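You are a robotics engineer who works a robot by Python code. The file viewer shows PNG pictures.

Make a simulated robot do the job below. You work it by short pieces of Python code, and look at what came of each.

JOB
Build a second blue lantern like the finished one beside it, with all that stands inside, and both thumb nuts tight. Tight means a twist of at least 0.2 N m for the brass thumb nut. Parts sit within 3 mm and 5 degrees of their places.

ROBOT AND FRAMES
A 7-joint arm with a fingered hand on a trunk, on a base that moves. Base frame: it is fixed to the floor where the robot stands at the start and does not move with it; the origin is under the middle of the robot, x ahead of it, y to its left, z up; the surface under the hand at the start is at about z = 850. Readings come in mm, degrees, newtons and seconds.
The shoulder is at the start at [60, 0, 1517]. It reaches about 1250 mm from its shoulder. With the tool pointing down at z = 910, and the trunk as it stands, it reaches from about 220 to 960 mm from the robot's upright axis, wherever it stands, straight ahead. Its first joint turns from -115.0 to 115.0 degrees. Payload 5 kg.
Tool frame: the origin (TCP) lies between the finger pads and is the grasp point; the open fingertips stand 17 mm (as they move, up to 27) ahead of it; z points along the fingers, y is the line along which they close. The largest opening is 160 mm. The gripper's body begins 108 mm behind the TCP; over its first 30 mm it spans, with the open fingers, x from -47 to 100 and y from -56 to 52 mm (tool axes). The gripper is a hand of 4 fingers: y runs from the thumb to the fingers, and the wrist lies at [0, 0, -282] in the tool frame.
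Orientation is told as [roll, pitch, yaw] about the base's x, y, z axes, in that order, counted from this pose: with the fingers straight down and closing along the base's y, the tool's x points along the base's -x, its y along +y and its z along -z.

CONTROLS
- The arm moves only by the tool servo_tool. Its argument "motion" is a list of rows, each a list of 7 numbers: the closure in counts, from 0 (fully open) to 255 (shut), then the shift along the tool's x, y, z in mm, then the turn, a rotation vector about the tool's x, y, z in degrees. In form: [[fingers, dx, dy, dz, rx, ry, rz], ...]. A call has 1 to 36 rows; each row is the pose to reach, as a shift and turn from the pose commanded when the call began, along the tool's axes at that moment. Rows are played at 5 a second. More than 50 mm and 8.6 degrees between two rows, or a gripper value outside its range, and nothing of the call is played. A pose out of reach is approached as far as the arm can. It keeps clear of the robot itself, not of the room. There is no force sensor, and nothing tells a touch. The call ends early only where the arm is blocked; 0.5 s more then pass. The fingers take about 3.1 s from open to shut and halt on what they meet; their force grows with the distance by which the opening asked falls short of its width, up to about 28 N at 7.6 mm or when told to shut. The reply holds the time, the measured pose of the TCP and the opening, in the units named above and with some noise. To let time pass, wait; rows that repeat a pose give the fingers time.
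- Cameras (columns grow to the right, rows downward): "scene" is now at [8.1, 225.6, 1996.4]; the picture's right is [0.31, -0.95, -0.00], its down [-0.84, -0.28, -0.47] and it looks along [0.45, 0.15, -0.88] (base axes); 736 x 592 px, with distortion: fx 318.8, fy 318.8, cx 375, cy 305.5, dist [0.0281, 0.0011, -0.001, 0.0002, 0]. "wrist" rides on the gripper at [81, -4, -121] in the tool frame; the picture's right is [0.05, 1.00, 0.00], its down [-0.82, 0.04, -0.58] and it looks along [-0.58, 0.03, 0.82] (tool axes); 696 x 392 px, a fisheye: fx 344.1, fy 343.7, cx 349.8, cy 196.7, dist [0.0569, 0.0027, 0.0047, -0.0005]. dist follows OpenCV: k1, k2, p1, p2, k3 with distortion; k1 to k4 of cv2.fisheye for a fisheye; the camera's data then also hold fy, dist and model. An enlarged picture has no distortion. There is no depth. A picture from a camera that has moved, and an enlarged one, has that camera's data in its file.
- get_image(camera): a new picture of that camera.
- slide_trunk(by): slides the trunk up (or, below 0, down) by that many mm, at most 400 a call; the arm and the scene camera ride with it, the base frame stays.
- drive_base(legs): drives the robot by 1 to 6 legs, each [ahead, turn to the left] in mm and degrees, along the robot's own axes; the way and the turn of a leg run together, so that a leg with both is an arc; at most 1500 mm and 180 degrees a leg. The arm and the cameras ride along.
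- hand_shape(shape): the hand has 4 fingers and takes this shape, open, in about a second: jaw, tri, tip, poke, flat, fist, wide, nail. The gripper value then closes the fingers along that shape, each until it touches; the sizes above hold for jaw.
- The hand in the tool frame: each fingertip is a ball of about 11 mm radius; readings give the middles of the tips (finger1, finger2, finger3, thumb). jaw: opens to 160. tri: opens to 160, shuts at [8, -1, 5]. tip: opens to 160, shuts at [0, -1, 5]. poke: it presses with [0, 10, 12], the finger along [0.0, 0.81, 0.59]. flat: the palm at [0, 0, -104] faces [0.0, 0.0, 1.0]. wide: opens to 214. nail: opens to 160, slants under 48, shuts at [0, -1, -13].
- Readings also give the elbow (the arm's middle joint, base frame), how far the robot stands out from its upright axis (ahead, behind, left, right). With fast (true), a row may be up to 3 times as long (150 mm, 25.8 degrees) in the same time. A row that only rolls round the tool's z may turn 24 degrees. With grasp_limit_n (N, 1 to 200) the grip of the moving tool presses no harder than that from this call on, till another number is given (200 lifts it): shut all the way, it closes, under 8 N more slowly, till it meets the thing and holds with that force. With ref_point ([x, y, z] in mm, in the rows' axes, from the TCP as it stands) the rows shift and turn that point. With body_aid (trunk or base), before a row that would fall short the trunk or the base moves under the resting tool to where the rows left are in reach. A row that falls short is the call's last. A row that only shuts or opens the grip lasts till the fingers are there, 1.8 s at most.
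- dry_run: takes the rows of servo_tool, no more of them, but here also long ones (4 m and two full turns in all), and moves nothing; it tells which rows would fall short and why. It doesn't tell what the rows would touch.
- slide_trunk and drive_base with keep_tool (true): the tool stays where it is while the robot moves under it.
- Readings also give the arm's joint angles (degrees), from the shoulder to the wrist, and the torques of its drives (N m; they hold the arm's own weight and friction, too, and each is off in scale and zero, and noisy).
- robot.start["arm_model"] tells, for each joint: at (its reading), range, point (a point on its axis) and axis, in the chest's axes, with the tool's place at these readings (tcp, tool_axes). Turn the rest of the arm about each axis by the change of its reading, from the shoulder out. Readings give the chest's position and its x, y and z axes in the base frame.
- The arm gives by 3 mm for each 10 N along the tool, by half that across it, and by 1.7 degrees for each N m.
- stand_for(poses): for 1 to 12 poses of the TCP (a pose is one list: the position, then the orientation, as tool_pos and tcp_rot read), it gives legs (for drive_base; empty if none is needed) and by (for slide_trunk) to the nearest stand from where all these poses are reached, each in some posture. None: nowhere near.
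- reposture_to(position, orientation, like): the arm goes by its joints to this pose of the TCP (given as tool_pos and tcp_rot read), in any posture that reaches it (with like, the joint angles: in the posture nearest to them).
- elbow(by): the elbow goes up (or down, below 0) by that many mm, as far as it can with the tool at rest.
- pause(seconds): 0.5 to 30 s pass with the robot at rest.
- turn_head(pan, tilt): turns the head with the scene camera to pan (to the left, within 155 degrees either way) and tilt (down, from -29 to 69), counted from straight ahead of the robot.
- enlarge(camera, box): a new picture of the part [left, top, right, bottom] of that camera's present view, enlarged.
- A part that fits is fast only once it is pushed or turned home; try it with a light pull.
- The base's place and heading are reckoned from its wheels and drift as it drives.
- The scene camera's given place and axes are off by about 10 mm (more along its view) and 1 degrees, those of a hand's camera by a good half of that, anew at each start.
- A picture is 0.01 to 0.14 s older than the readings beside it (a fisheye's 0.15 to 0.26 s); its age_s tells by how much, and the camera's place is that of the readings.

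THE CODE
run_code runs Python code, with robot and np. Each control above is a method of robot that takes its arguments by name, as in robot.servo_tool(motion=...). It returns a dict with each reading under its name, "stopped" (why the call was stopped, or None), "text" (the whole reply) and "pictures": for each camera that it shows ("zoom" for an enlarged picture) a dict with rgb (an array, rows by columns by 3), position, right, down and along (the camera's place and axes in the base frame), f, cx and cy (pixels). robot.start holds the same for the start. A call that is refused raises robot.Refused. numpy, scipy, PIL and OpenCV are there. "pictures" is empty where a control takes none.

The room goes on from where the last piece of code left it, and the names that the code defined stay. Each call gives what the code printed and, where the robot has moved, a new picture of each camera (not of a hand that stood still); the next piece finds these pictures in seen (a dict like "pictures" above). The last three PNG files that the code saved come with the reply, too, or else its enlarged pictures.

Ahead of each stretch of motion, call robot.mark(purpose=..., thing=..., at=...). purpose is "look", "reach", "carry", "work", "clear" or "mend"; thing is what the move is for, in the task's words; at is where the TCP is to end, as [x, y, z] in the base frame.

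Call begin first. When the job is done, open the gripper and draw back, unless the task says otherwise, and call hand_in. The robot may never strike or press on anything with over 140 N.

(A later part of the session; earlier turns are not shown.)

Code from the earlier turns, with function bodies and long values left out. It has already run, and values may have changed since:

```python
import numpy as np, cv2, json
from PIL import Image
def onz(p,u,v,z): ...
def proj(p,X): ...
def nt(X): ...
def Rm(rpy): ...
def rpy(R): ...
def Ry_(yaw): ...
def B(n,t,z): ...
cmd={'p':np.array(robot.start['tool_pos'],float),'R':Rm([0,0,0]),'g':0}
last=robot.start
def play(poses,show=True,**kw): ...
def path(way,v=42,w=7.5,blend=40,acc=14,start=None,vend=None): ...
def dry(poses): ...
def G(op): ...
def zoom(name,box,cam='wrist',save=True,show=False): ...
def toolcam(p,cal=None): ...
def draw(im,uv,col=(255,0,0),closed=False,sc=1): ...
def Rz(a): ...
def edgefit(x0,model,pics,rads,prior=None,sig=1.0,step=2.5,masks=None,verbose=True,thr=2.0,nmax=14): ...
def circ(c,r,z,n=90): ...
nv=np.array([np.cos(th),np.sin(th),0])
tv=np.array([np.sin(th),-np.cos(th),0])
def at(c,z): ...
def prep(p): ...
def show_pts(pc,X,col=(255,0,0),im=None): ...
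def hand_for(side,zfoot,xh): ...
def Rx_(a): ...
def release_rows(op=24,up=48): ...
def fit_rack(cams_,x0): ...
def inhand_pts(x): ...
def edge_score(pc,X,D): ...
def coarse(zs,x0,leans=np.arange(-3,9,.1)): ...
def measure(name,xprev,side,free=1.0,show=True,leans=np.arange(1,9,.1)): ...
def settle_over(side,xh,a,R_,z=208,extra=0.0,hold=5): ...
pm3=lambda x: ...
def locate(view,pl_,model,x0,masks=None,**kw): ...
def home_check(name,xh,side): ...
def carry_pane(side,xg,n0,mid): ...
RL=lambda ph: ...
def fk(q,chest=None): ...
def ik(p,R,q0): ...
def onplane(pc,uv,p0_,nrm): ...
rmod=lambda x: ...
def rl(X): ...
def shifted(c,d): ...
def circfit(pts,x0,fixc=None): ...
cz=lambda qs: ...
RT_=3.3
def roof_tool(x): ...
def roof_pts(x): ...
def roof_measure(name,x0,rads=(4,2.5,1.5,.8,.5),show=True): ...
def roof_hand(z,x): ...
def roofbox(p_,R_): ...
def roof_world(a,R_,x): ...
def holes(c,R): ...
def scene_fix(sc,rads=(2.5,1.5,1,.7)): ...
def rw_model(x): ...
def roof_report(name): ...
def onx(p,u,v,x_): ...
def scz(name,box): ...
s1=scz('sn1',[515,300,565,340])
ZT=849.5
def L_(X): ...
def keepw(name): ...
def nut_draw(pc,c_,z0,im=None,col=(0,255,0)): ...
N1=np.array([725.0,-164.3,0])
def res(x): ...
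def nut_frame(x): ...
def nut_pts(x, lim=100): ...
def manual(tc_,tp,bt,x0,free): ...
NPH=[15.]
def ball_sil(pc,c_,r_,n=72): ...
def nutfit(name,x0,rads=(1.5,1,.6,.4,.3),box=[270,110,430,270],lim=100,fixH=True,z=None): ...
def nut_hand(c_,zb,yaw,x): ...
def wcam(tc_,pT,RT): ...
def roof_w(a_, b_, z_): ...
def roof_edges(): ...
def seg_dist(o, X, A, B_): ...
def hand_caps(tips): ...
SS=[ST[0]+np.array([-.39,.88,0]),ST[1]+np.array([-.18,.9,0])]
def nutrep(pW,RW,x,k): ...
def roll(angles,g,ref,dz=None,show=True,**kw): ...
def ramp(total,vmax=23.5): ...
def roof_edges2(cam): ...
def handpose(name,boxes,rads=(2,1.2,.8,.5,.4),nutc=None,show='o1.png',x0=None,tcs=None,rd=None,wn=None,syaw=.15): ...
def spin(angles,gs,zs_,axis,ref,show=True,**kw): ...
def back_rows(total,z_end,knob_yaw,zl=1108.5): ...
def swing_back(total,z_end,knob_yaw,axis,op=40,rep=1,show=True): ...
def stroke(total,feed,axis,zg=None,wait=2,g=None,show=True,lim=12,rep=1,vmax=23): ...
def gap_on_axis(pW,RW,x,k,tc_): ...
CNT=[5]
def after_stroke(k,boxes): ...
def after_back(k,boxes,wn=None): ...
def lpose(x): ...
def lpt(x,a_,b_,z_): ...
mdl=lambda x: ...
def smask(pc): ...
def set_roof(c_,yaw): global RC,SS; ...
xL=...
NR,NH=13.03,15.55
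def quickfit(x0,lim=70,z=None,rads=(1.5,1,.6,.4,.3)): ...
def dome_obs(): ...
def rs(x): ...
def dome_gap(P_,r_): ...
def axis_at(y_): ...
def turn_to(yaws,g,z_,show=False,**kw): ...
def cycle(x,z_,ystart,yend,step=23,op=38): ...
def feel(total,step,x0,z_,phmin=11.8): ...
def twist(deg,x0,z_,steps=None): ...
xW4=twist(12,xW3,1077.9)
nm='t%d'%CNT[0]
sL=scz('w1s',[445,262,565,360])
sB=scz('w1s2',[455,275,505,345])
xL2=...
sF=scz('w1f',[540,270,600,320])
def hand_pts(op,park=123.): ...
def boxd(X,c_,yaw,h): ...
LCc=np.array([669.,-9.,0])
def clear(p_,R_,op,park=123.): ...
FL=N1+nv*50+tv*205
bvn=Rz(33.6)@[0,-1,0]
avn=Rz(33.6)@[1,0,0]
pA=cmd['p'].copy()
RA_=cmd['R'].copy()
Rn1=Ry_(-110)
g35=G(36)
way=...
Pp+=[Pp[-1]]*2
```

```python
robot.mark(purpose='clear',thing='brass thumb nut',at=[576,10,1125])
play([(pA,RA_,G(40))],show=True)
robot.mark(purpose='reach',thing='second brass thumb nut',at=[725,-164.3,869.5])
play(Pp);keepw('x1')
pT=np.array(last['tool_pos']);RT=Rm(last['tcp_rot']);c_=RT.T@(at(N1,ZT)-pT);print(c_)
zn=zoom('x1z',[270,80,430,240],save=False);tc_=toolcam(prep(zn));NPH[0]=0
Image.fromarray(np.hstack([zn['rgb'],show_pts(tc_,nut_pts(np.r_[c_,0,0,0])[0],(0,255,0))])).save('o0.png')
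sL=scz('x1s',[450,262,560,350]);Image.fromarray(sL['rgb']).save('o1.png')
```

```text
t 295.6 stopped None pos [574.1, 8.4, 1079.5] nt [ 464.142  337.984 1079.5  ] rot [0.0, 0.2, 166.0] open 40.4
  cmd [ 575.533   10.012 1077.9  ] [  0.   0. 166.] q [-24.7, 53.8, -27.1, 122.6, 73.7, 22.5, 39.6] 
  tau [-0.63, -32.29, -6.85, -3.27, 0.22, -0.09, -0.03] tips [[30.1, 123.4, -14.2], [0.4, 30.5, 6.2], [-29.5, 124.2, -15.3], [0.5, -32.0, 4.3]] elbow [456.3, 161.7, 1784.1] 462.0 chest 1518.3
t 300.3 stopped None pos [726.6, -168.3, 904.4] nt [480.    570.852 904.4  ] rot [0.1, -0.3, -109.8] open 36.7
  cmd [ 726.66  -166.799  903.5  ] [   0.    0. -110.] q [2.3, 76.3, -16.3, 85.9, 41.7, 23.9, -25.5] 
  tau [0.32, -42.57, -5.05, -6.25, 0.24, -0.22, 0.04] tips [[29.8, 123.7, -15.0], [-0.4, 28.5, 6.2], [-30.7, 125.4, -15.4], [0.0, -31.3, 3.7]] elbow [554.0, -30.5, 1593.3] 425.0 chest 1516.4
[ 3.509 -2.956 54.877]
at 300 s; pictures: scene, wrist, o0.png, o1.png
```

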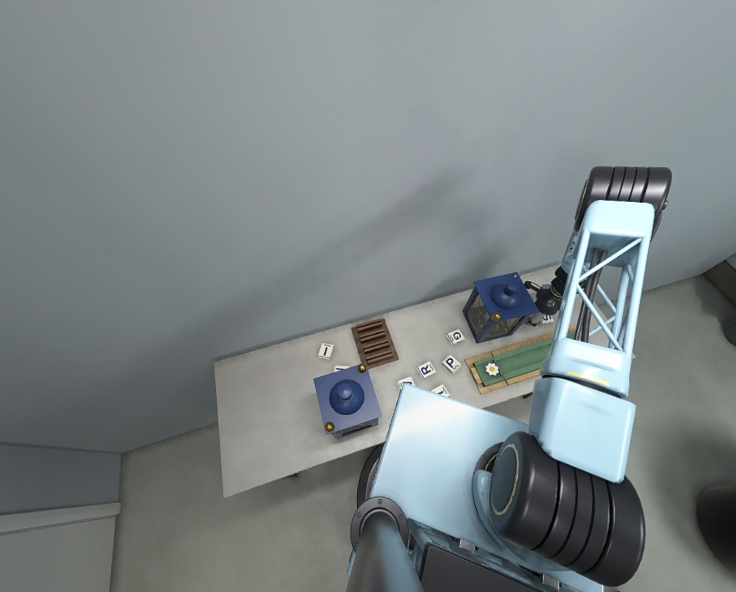

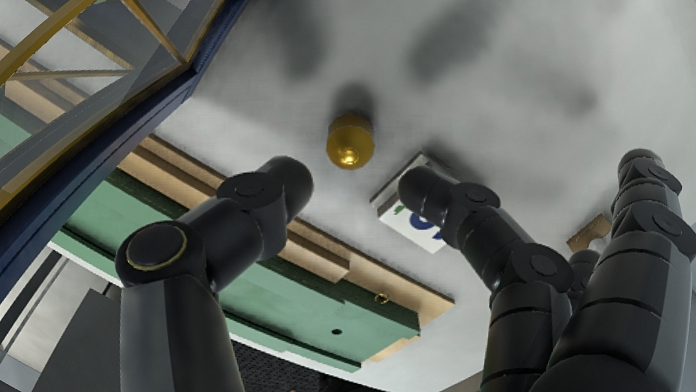

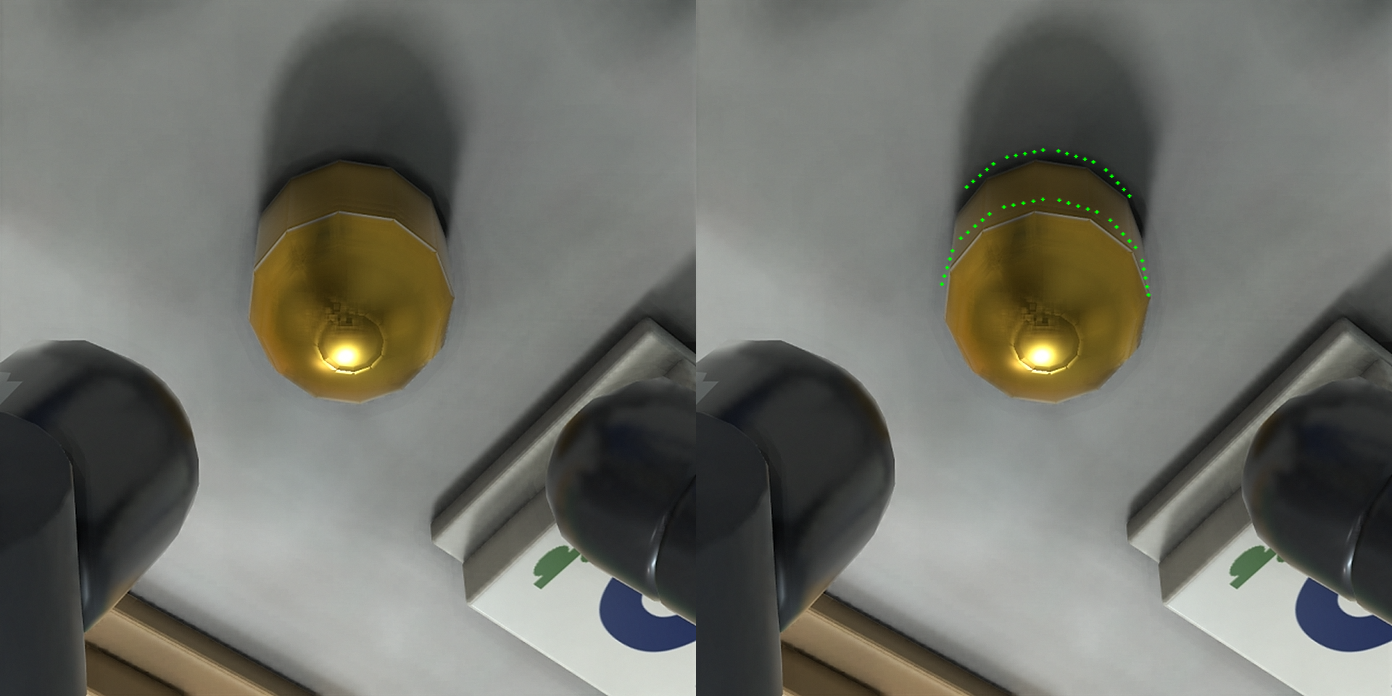

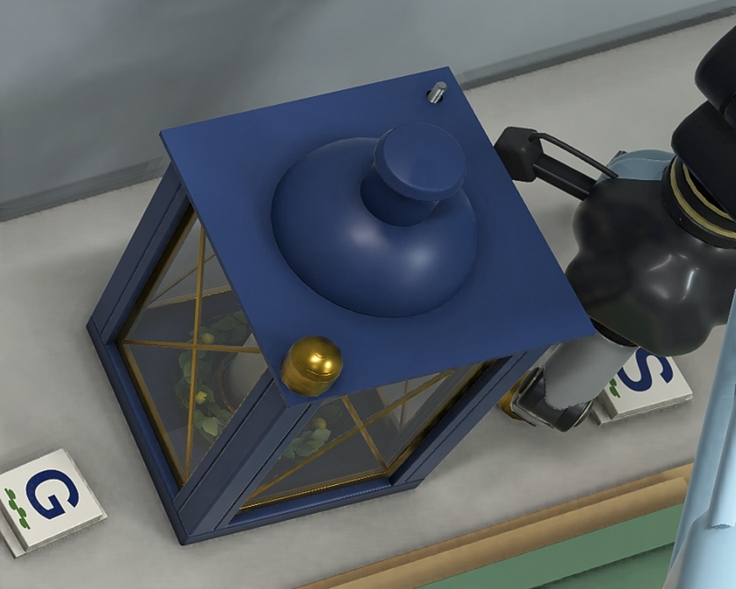

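```python
xm,e=manual(tc_,{0:(338,211),1:(394,218),2:(436,250),3:(454,297),-1:(287,230),-2:(254,271),-3:(250,320)},{0:(343,160),1:(393,166),2:(433,197),-1:(293,178),-2:(260,218)},[2,-2.5,55,0,0,-6,NR,NH],[0,1,2,5]);print(xm,e.round(0))
xX,tc_=nutfit('x1',xm,rads=(.8,.6,.4,.3),box=[270,80,430,240],lim=100)
print('nut by readings',pT+RT@xX[:3],'by command',cmd['p']+cmd['R']@xX[:3])
cW_=wcam(tc_,pT,RT);Nw=pT+RT@xX[:3]
print('S flange corners',(nt(onz(cW_,651,319,Nw[2]))-nt(Nw)).round(1),(nt(onz(cW_,431,525,Nw[2]))-nt(Nw)).round(1),'top',(nt(onz(cW_,467,604,Nw[2]+12))-nt(Nw)).round(1))
for yw in(-119,-116,-113,-110):
    print(yw,[clear(at(N1,ZT+19.5)+Ry_(yw)@[0,-.5,0],Ry_(yw),op,pk)['S'] for op,pk in((35,123),(25,112),(25,106),(25,97))])
```

```text
[  1.768  -2.408  55.271   0.      0.    -10.196  13.03   15.55 ] [ 1. -1.  1. -0.  2. -0.  2. -1.  0.  0.  0. -1. -1. -1. -3.  1. -1.  2.
 -1.  1. -1.  1.  1. -0.]
n 50 med mm 0.03
nut in hand [ 0.37 -2.58 59.52 -0.04  1.28 -9.9  13.03 15.55]
nut by readings [ 724.29  -167.404  844.871] by command [ 724.362 -165.566  843.977]
S flange corners [16.6 40.5  0. ] [-30.1  38.1   0. ] top [-31.9  45.7  12. ]
-119 [3.5, 7.2, 4.2, -4.8]
-116 [4.1, 7.7, 4.2, -5.4]
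-113 [4.6, 8.2, 6.0, -3.4]
-110 [5.3, 8.8, 8.8, 0.5]
at 300 s; pictures: o0.png
```

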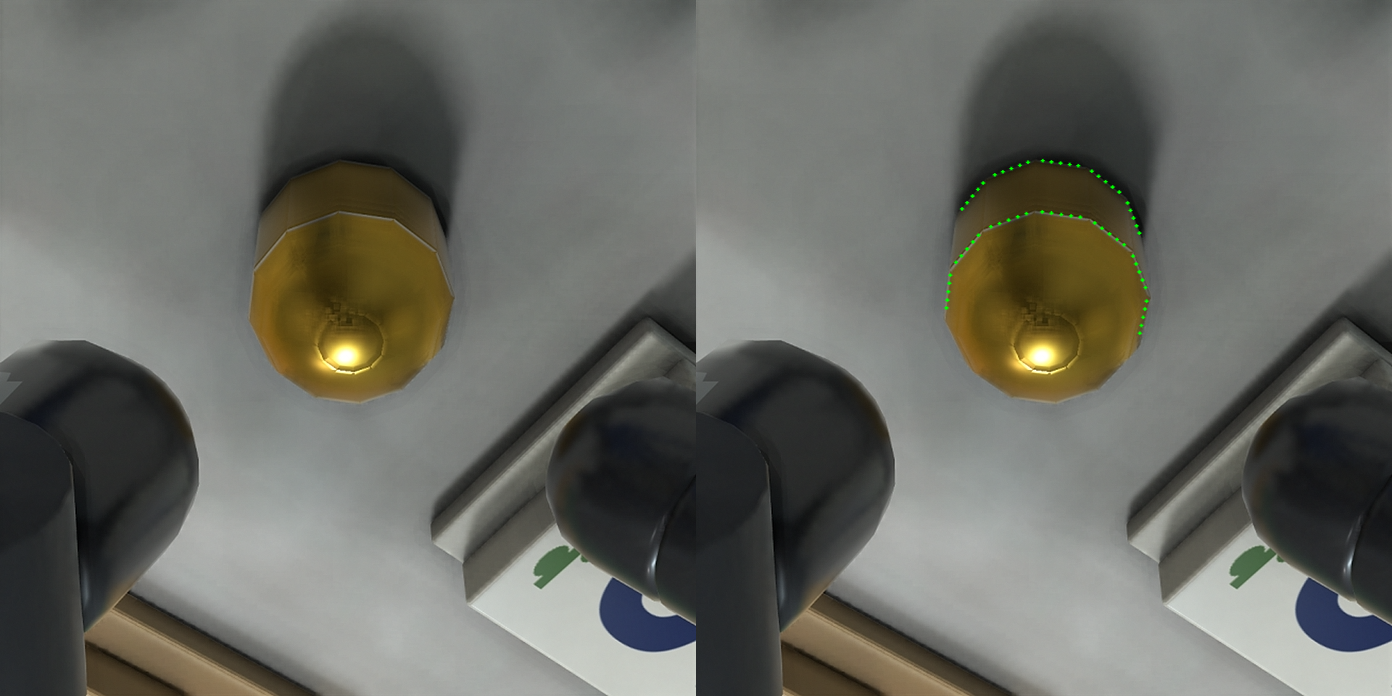

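```python
Rg1=Ry_(-112);Nc=cmd['p']+cmd['R']@[1.8,-2.4,55.2];print(Nc)
pg=at(Nc,869.2)-Rg1@[0,-0.5,0]
Pp=path([(pg+[0,0,18],Rg1,G(35),12),(pg,Rg1,G(35),7)],v=12,blend=6,acc=5);Pp+=[Pp[-1]]*2;print(len(Pp))
play(Pp);keepw('x2')
xX2,tc_=nutfit('x2',np.array([0,-.5,20.5,0,0,18]),rads=(2,1.2,.8,.6,.4,.3),lim=100,z=20.5)
```

```text
[ 725.021 -164.286  848.3  ]
8
t 302.0 stopped None pos [724.6, -165.3, 868.8] nt [480.202 567.252 868.8  ] rot [0.0, -0.3, -111.8] open 35.3
  cmd [ 725.484 -164.474  869.2  ] [   0.    0. -112.] q [2.5, 80.0, -15.8, 82.9, 42.4, 23.2, -23.4] 
  tau [0.25, -41.99, -5.05, -6.18, 0.42, -0.27, 0.09] tips [[29.8, 123.7, -15.0], [0.5, 28.8, 5.9], [-30.7, 125.4, -15.4], [0.0, -31.3, 3.7]] elbow [556.7, -34.6, 1562.8] 424.0 chest 1516.4
n 48 med mm 0.01
nut in hand [ 0.17 -0.9  20.31  0.23  0.86 18.52 13.03 15.55]
at 302 s; pictures: scene, wrist, o0.png
```

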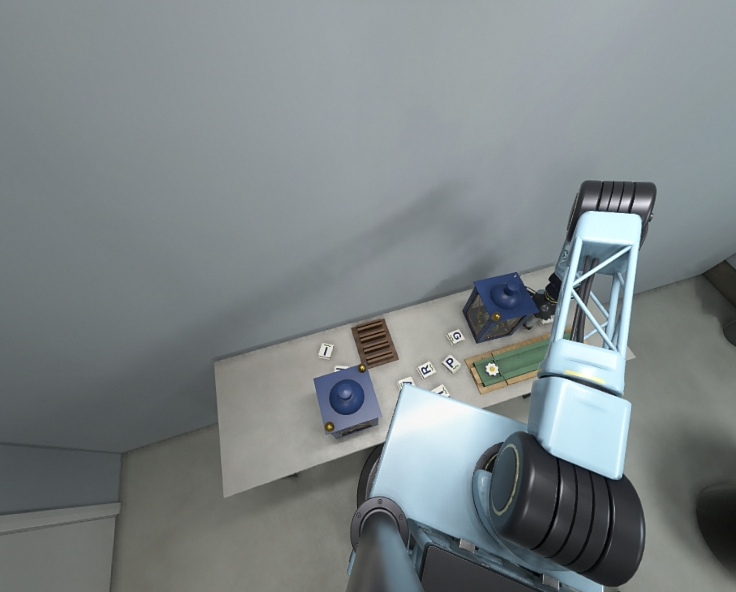

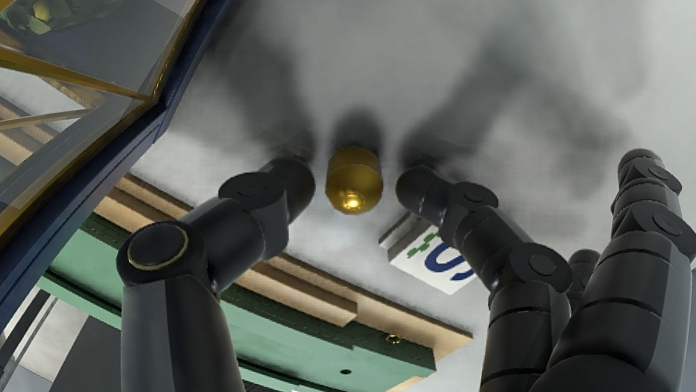

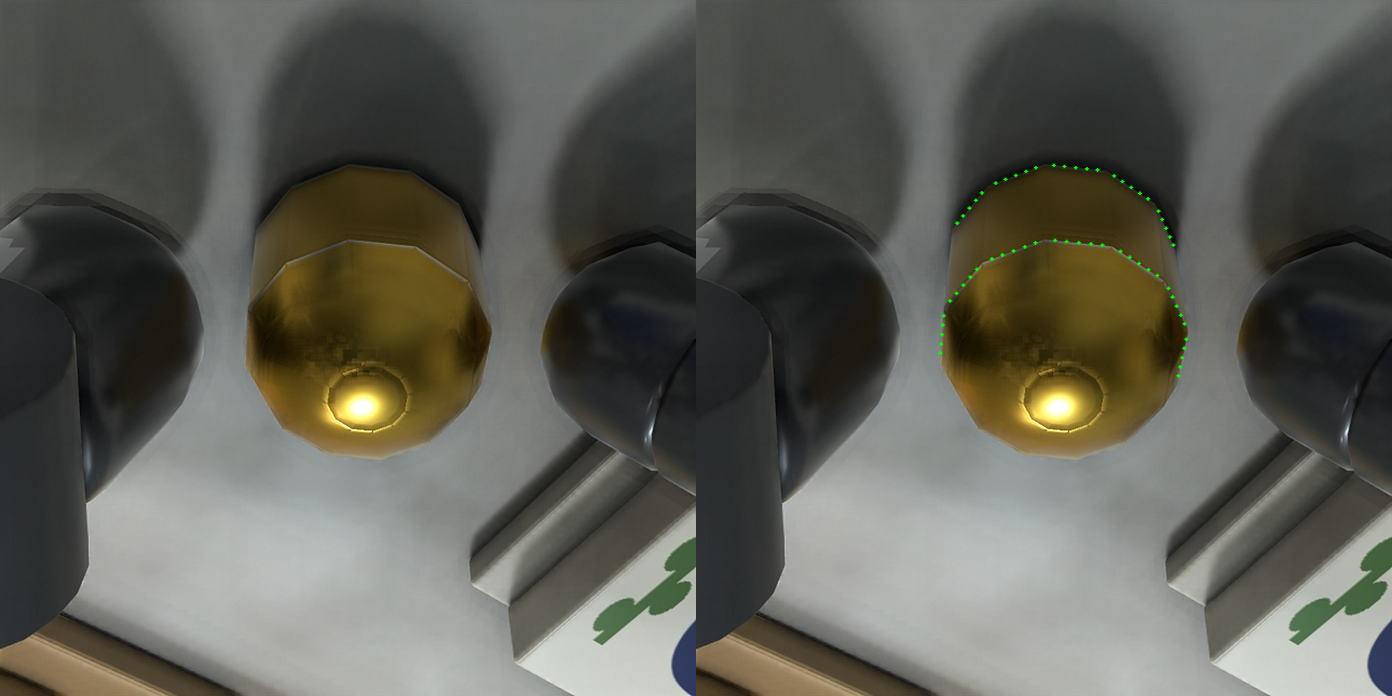

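```python
gP=G(18);pA=cmd['p'].copy()
play([(pA,Rg1,gP)],grasp_limit_n=12)
robot.mark(purpose='carry',thing='second brass thumb nut',at=[762,-26,1081])
play([(pA+[0,0,z_],Rg1,gP) for z_ in(.5,3,9,16,20,20)]);keepw('x3')
xX3,tc_=nutfit('x3',xX2,rads=(2,1.2,.8,.6,.4,.3),lim=70,z=20.3)
```

```text
t 303.3 stopped None pos [724.4, -165.2, 868.5] nt [480.102 567.052 868.5  ] rot [0.0, -0.3, -111.8] open 23.0
  cmd [ 725.484 -164.474  869.2  ] [   0.    0. -112.] q [2.6, 80.0, -15.8, 82.9, 42.4, 23.1, -23.5] 
  tau [0.87, -42.93, -5.44, -5.66, 0.37, -0.27, -0.05] tips [[30.0, 114.6, -7.1], [1.1, 20.9, 5.5], [-29.6, 113.0, -6.1], [0.0, -23.6, 3.1]] elbow [556.7, -34.6, 1562.8] 424.0 chest 1516.4
t 304.7 stopped None pos [724.5, -164.8, 891.0] nt [480.422 566.792 891.   ] rot [0.0, -0.3, -111.8] open 22.7
  cmd [ 725.484 -164.474  889.2  ] [   0.    0. -112.] q [2.3, 77.7, -16.0, 84.9, 41.9, 23.5, -23.4] 
  tau [-0.35, -41.8, -6.22, -6.5, 0.31, -0.06, 0.04] tips [[29.8, 94.6, 5.1], [1.1, 20.9, 5.5], [-29.8, 94.2, 4.8], [0.4, -23.0, 4.3]] elbow [557.1, -31.9, 1581.2] 426.0 chest 1516.3
n 44 med mm 0.02
nut in hand [-0.23 -0.15 20.3   1.07  0.69 18.1  13.03 15.55]
at 305 s; pictures: scene, wrist, o0.png
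```

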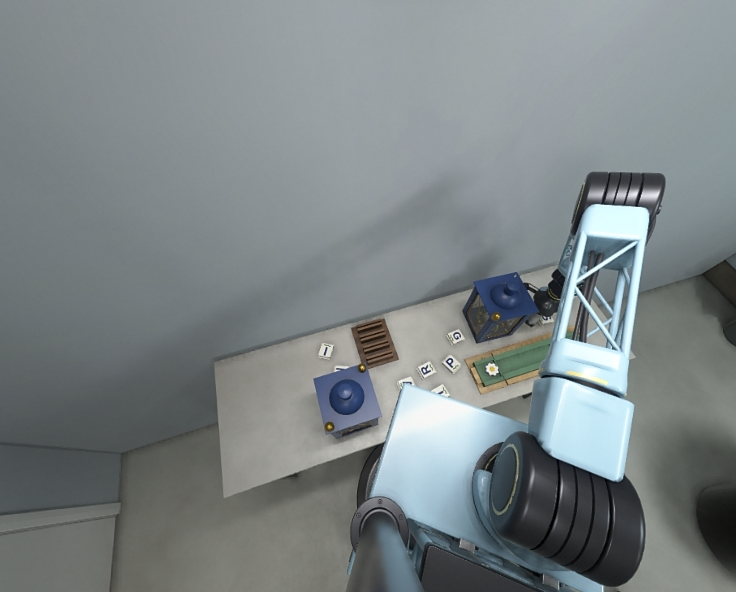

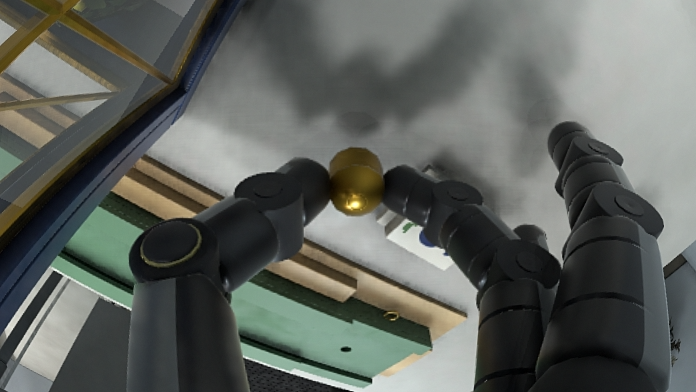

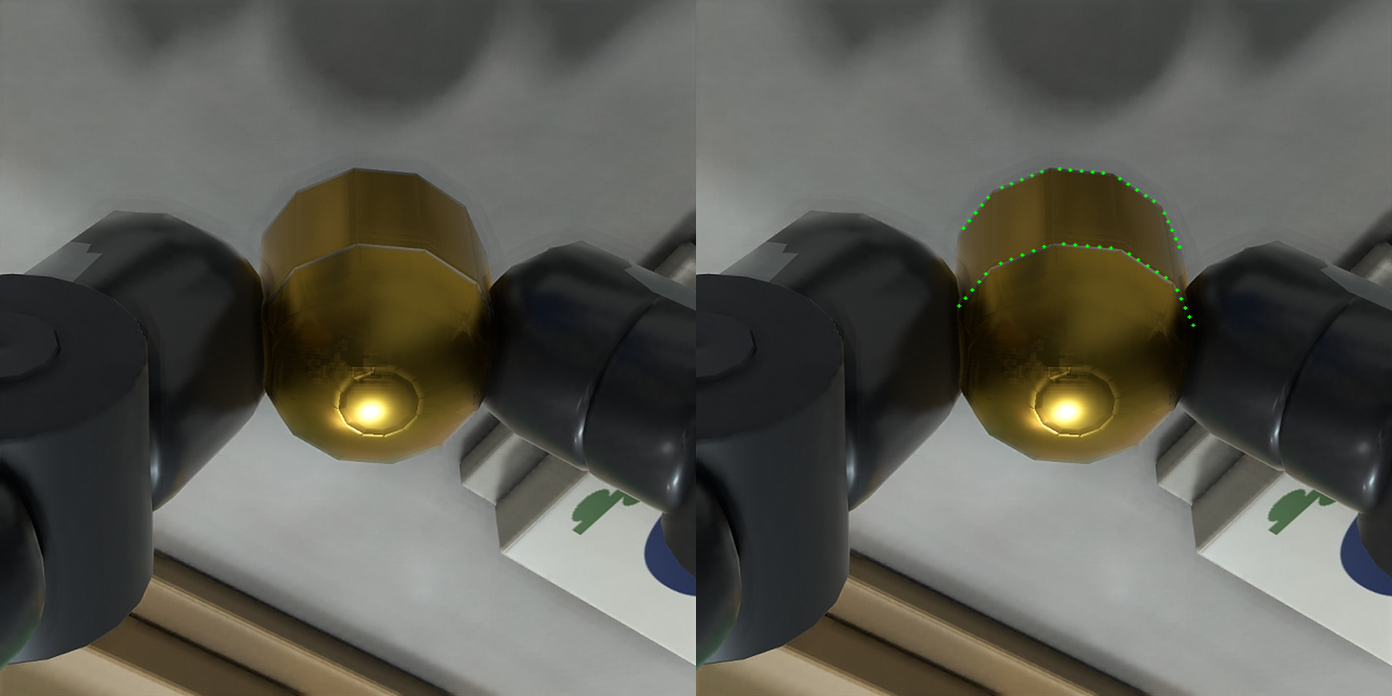

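```python
FS=np.array([761.8,-25.9,0]);pA=cmd['p'].copy()
pH,RH=nut_hand(FS,1070.8+38,-183,xX3);print(pH,rpy(RH))
way=[(pA+bvn*14+[0,0,30],Rg1,gP,25),(at(N1+bvn*20,985),Ry_(-116),gP),(at(N1+bvn*12+avn*10,1090),Ry_(-142),gP),(at(FS+bvn*55-avn*45,1140),Ry_(-170),gP),(pH+bvn*14-avn*10+[0,0,8],RH,gP,16),(pH,RH,gP,8)]
Pp=path(way,blend=[15,40,45,30,10,0]);Pp+=[Pp[-1]]*2;print(len(Pp));dry(Pp)
for p_,R_,g_ in Pp:
    c_=clear(p_,R_,25,95);k=sorted(c_,key=c_.get)[:2];print(p_.round(0),round(rpy(R_)[2]),[(a,c_[a]) for a in k])
```

```text
[ 762.287  -25.701 1129.1  ] [  1.071  -0.691 176.994]
21
every row is in reach
fingertips at the last pose, as now bent (base frame): [[787.0, -123.0, 1126.0], [761.0, -47.0, 1124.0], [727.0, -120.0, 1127.0], [763.0, -4.0, 1125.0]]
[ 727. -167.  897.] -112 [('roof', 14.4), ('body', 17.6)]
[ 732. -174.  916.] -112 [('roof', 18.8), ('body', 26.0)]
[ 734. -178.  946.] -114 [('roof', 24.5), ('body', 33.5)]
[ 736. -179.  986.] -118 [('roof', 30.9), ('body', 35.5)]
[ 737. -177. 1020.] -125 [('roof', 24.7), ('body', 33.9)]
[ 738. -173. 1050.] -132 [('roof', 38.0), ('body', 46.7)]
[ 740. -168. 1077.] -139 [('roof', 50.5), ('body', 59.7)]
[ 743. -156. 1097.] -147 [('roof', 52.4), ('body', 61.6)]
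[ 746. -138. 1111.] -154 [('roof', 52.1), ('knob', 59.5)]
[ 750. -119. 1124.] -161 [('roof', 56.3), ('knob', 58.1)]
[ 753. -104. 1134.] -167 [('wall', 56.7), ('knob', 61.5)]
[ 755.  -92. 1138.] -171 [('wall', 49.8), ('knob', 60.9)]
[ 757.  -82. 1139.] -173 [('wall', 43.8), ('knob', 59.7)]
[ 758.  -71. 1139.] -176 [('wall', 37.1), ('knob', 58.6)]
[ 760.  -59. 1138.] -179 [('wall', 30.5), ('knob', 58.4)]
[ 761.  -48. 1137.] 178 [('wall', 23.9), ('knob', 58.8)]
[ 762.  -39. 1135.] 177 [('wall', 18.5), ('knob', 59.1)]
[ 762.  -32. 1132.] 177 [('wall', 14.0), ('roof', 57.1)]
[ 762.  -26. 1129.] 177 [('wall', 10.4), ('roof', 54.3)]
[ 762.  -26. 1129.] 177 [('wall', 10.4), ('roof', 54.3)]
[ 762.  -26. 1129.] 177 [('wall', 10.4), ('roof', 54.3)]
at 305 s; pictures: scene, wrist
```

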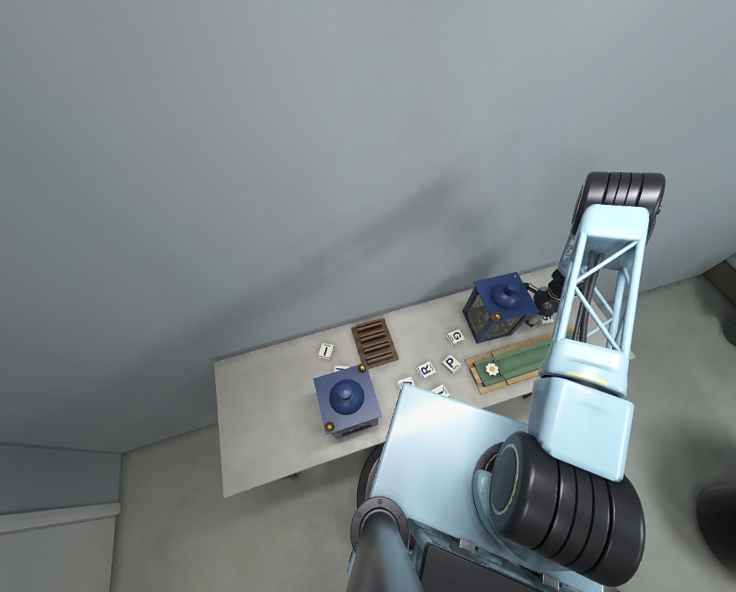

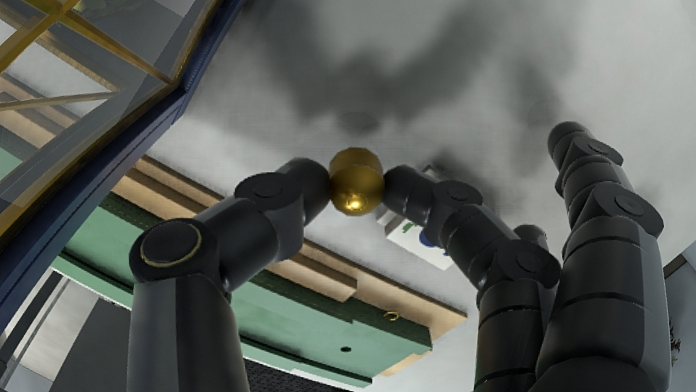

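```python
play(Pp);keepw('x4')
xX4,tc_=nutfit('x4',xX3,rads=(1.2,.8,.6,.4,.3),lim=70,z=20.3)
pW,RW,wcs=handpose('x4',[[200,60,520,392],[280,80,440,240],[320,105,385,170]],rads=(4,3,2,1.2,.8,.5,.4),nutc=[xX4[:3]],x0=np.array([1.,-2,-1,0,0,.1]),syaw=.5,wn=[SS[0]])
Image.fromarray(np.hstack([show_pts(c_,roof_edges2(c_['position'])[0],(0,255,0)) for c_ in (wcs[0],wcs[2])])).save('o1.png')
sL=scz('x4s',[460,215,590,330]);Image.fromarray(sL['rgb']).save('o2.png')
```

```text
t 309.1 stopped None pos [762.2, -27.3, 1130.2] nt [ 593.128  479.472 1130.2  ] rot [1.1, -0.6, 177.1] open 22.6
  cmd [ 762.287  -25.701 1129.1  ] [  1.071  -0.691 176.994] q [-26.0, 62.2, -40.5, 94.8, 52.8, 44.6, 53.5] 
  tau [0.06, -39.62, -11.71, -7.42, 0.17, -0.13, 0.11] tips [[29.8, 94.6, 5.1], [1.1, 20.9, 5.5], [-29.8, 94.2, 4.8], [0.4, -23.0, 4.3]] elbow [486.4, 175.0, 1725.3] 494.0 chest 1516.9
n 41 med mm 0.01
nut in hand [-0.1  -0.14 20.16  1.16  0.81 18.14 13.03 15.55]
n 429 med mm 0.04
hand against the roof: shift [ 3.14  0.93 -1.32 -0.29  0.08  0.28] TCP [ 765.34  -26.37 1128.88] [  1.4   -0.66 177.38]
at 309 s; pictures: scene, wrist, o0.png, o1.png, o2.png
```

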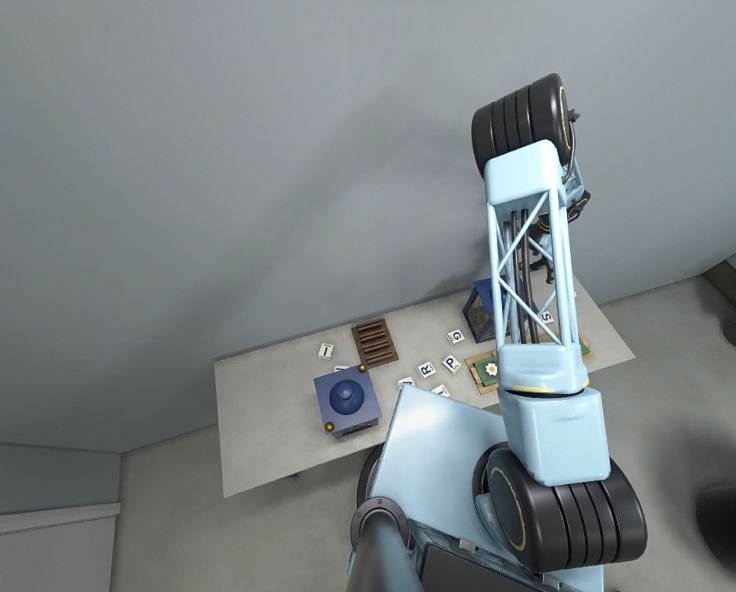

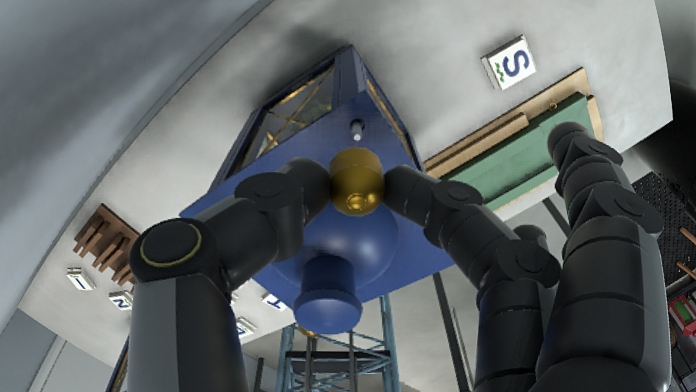

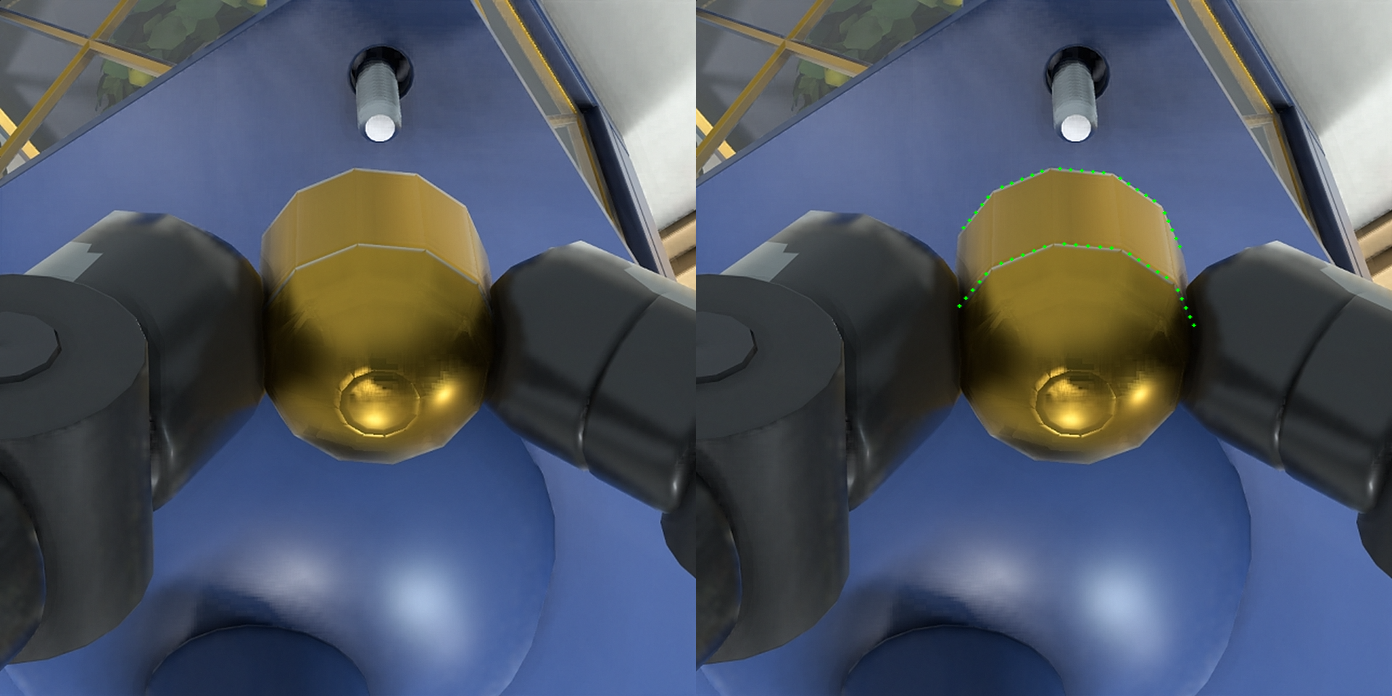

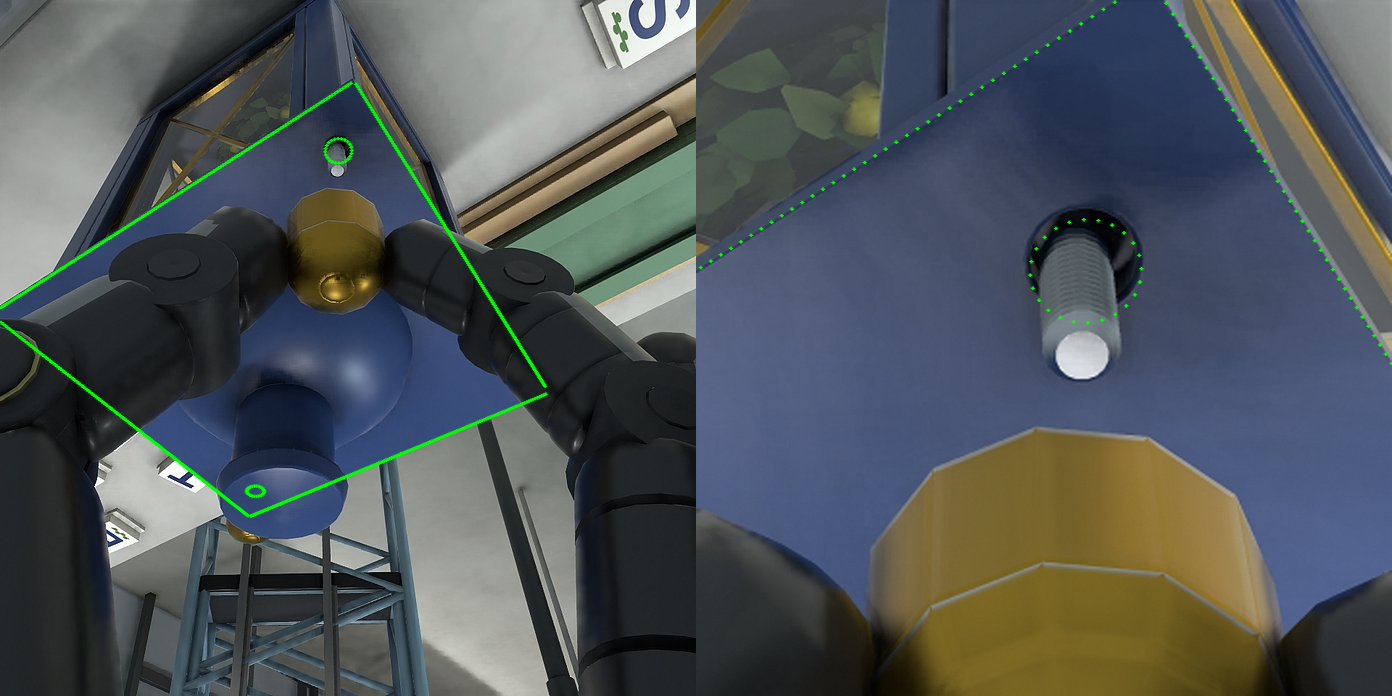

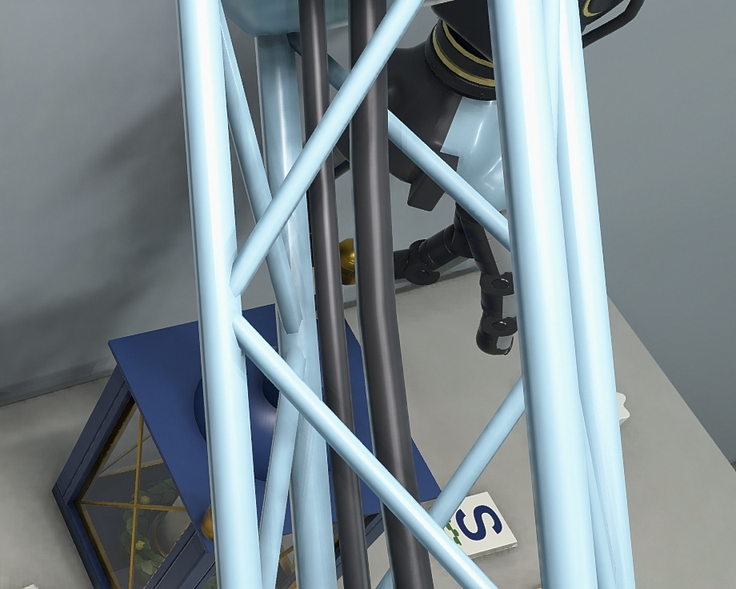

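```python
_re2=roof_edges2
def roof_edges2(cam):
    X,D=_re2(cam);lo=X[:,2]<1055;X2=X[lo].copy();X2[:,2]+=RT_
    return np.vstack([X,X2]),np.vstack([D,D[lo]])
pW,RW,wcs=handpose('x4',[[200,60,520,392],[280,80,440,240],[320,105,385,170],[325,75,395,145]],rads=(.7,.5,.4,.3),nutc=[xX4[:3]],x0=np.array([1.7,0.8,-1.3,-.29,0.08,.28]),syaw=.5,wn=[SS[0]])
c2_=wcs[2];tipW=onz(c2_,386,355,1070.8);print('stud tip',tipW,tipW-SS[1])
im=show_pts(c2_,roof_edges2(c2_['position'])[0],(0,255,0))
for r_,z_ in((1.9,1070.8),(3,1069.7),(3,1057.3)): draw(im,proj(c2_,circ(tipW,r_,z_)),(255,0,0))
Image.fromarray(np.hstack([show_pts(wcs[0],roof_edges2(c2_['position'])[0],(0,255,0)),im])).save('o1.png')
SS[1]=at(tipW,0);nutrep(pW,RW,xX4,1);print('actual minus command',pW-cmd['p'])
```

```text
n 854 med mm 0.03
hand against the roof: shift [ 1.74  0.46 -2.22 -0.13  0.08  0.19] TCP [ 763.94  -26.84 1127.98] [  1.23  -0.67 177.29]
stud tip [ 762.636  -29.497 1070.8  ] [  -1.11    -0.426 1070.8  ]
nut underside minus stud tip [ 0.96  2.38 37.02] lean [-0.1  0.1]
actual minus command [ 1.652 -1.138 -1.123]
at 309 s; pictures: o1.png
```

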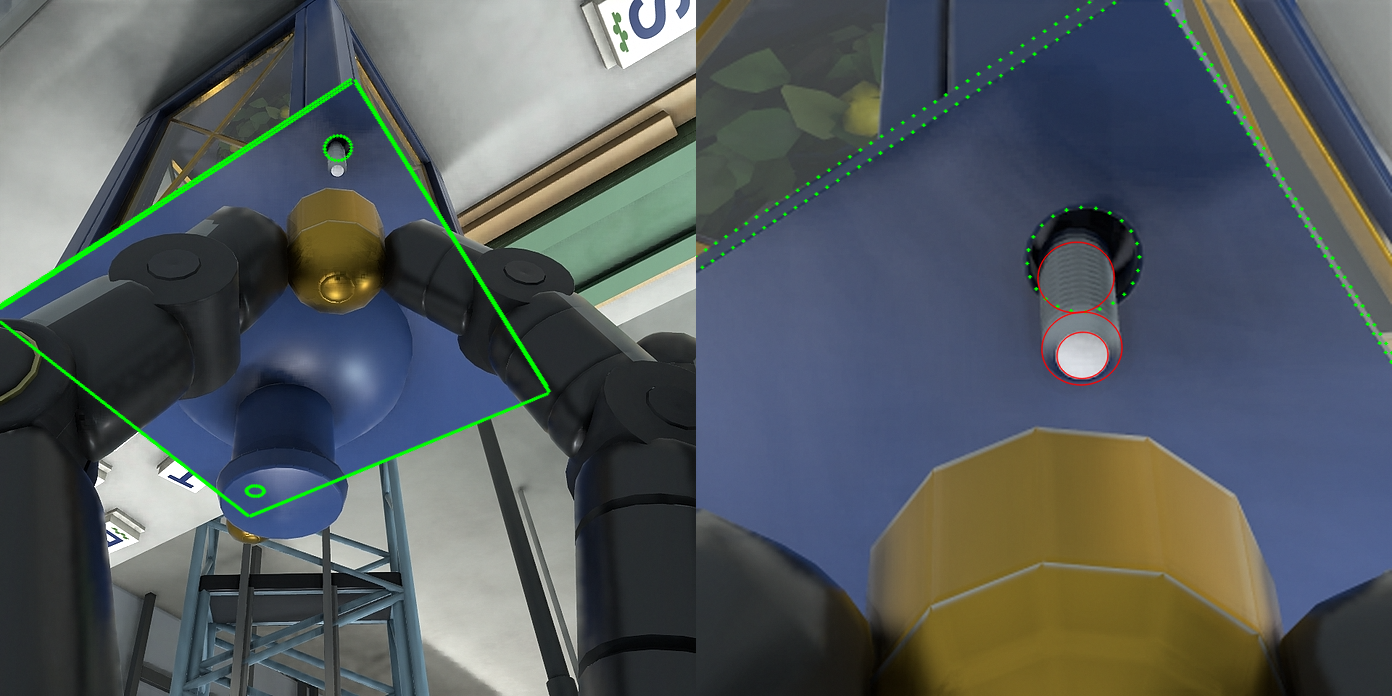

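```python
pH=cmd['p']+[-0.96,-2.38,-34.0]
Pp=path([(pH+[0,0,12],RH,gP,12),(pH,RH,gP,6)],v=12,blend=6,acc=5);Pp+=[Pp[-1]]*2;print(len(Pp))
play(Pp);keepw('x5')
xX5,tc_=nutfit('x5',xX4,rads=(.8,.6,.4,.3),lim=70,z=20.3)
BX1=[[180,60,540,392],[280,80,440,240],[320,105,400,185]]
pW,RW,wcs=handpose('x5',BX1,rads=(.8,.6,.5,.4,.3),nutc=[xX5[:3]],x0=np.r_[cmd['p']+[1.65,-1.14,-1.12]-last['tool_pos'],-.1,.08,.19],syaw=.3,wn=[SS[0]])
Image.fromarray(np.hstack([show_pts(c_,roof_edges2(c_['position'])[0],(0,255,0)) for c_ in (wcs[0],wcs[2])])).save('o1.png')
nutrep(pW,RW,xX5,1);print('actual minus command',pW-cmd['p'])
```

```text
8
t 310.7 stopped None pos [761.2, -28.8, 1096.3] nt [ 591.428  480.071 1096.3  ] rot [1.0, -0.6, 177.1] open 22.6
  cmd [ 761.327  -28.081 1095.1  ] [  1.071  -0.691 176.994] q [-24.5, 64.6, -38.3, 94.1, 54.2, 42.2, 52.5] 
  tau [-0.12, -39.89, -10.97, -7.01, 0.24, -0.19, -0.07] tips [[29.8, 94.6, 5.1], [1.1, 20.9, 5.5], [-29.8, 94.2, 4.8], [0.4, -23.0, 4.3]] elbow [494.3, 167.0, 1698.4] 496.0 chest 1516.9
n 44 med mm 0.01
nut in hand [-0.05 -0.16 20.11  1.2   0.84 18.31 13.03 15.55]
n 497 med mm 0.02
hand against the roof: shift [ 1.93 -0.22 -2.32 -0.07 -0.05  0.16] TCP [ 763.13  -29.02 1093.98] [  1.06  -0.55 177.26]
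nut underside minus stud tip [0.24 0.27 3.08] lean [-0.3 -0.1]
actual minus command [ 1.806 -0.94  -1.121]
at 311 s; pictures: scene, wrist, o0.png, o1.png
```

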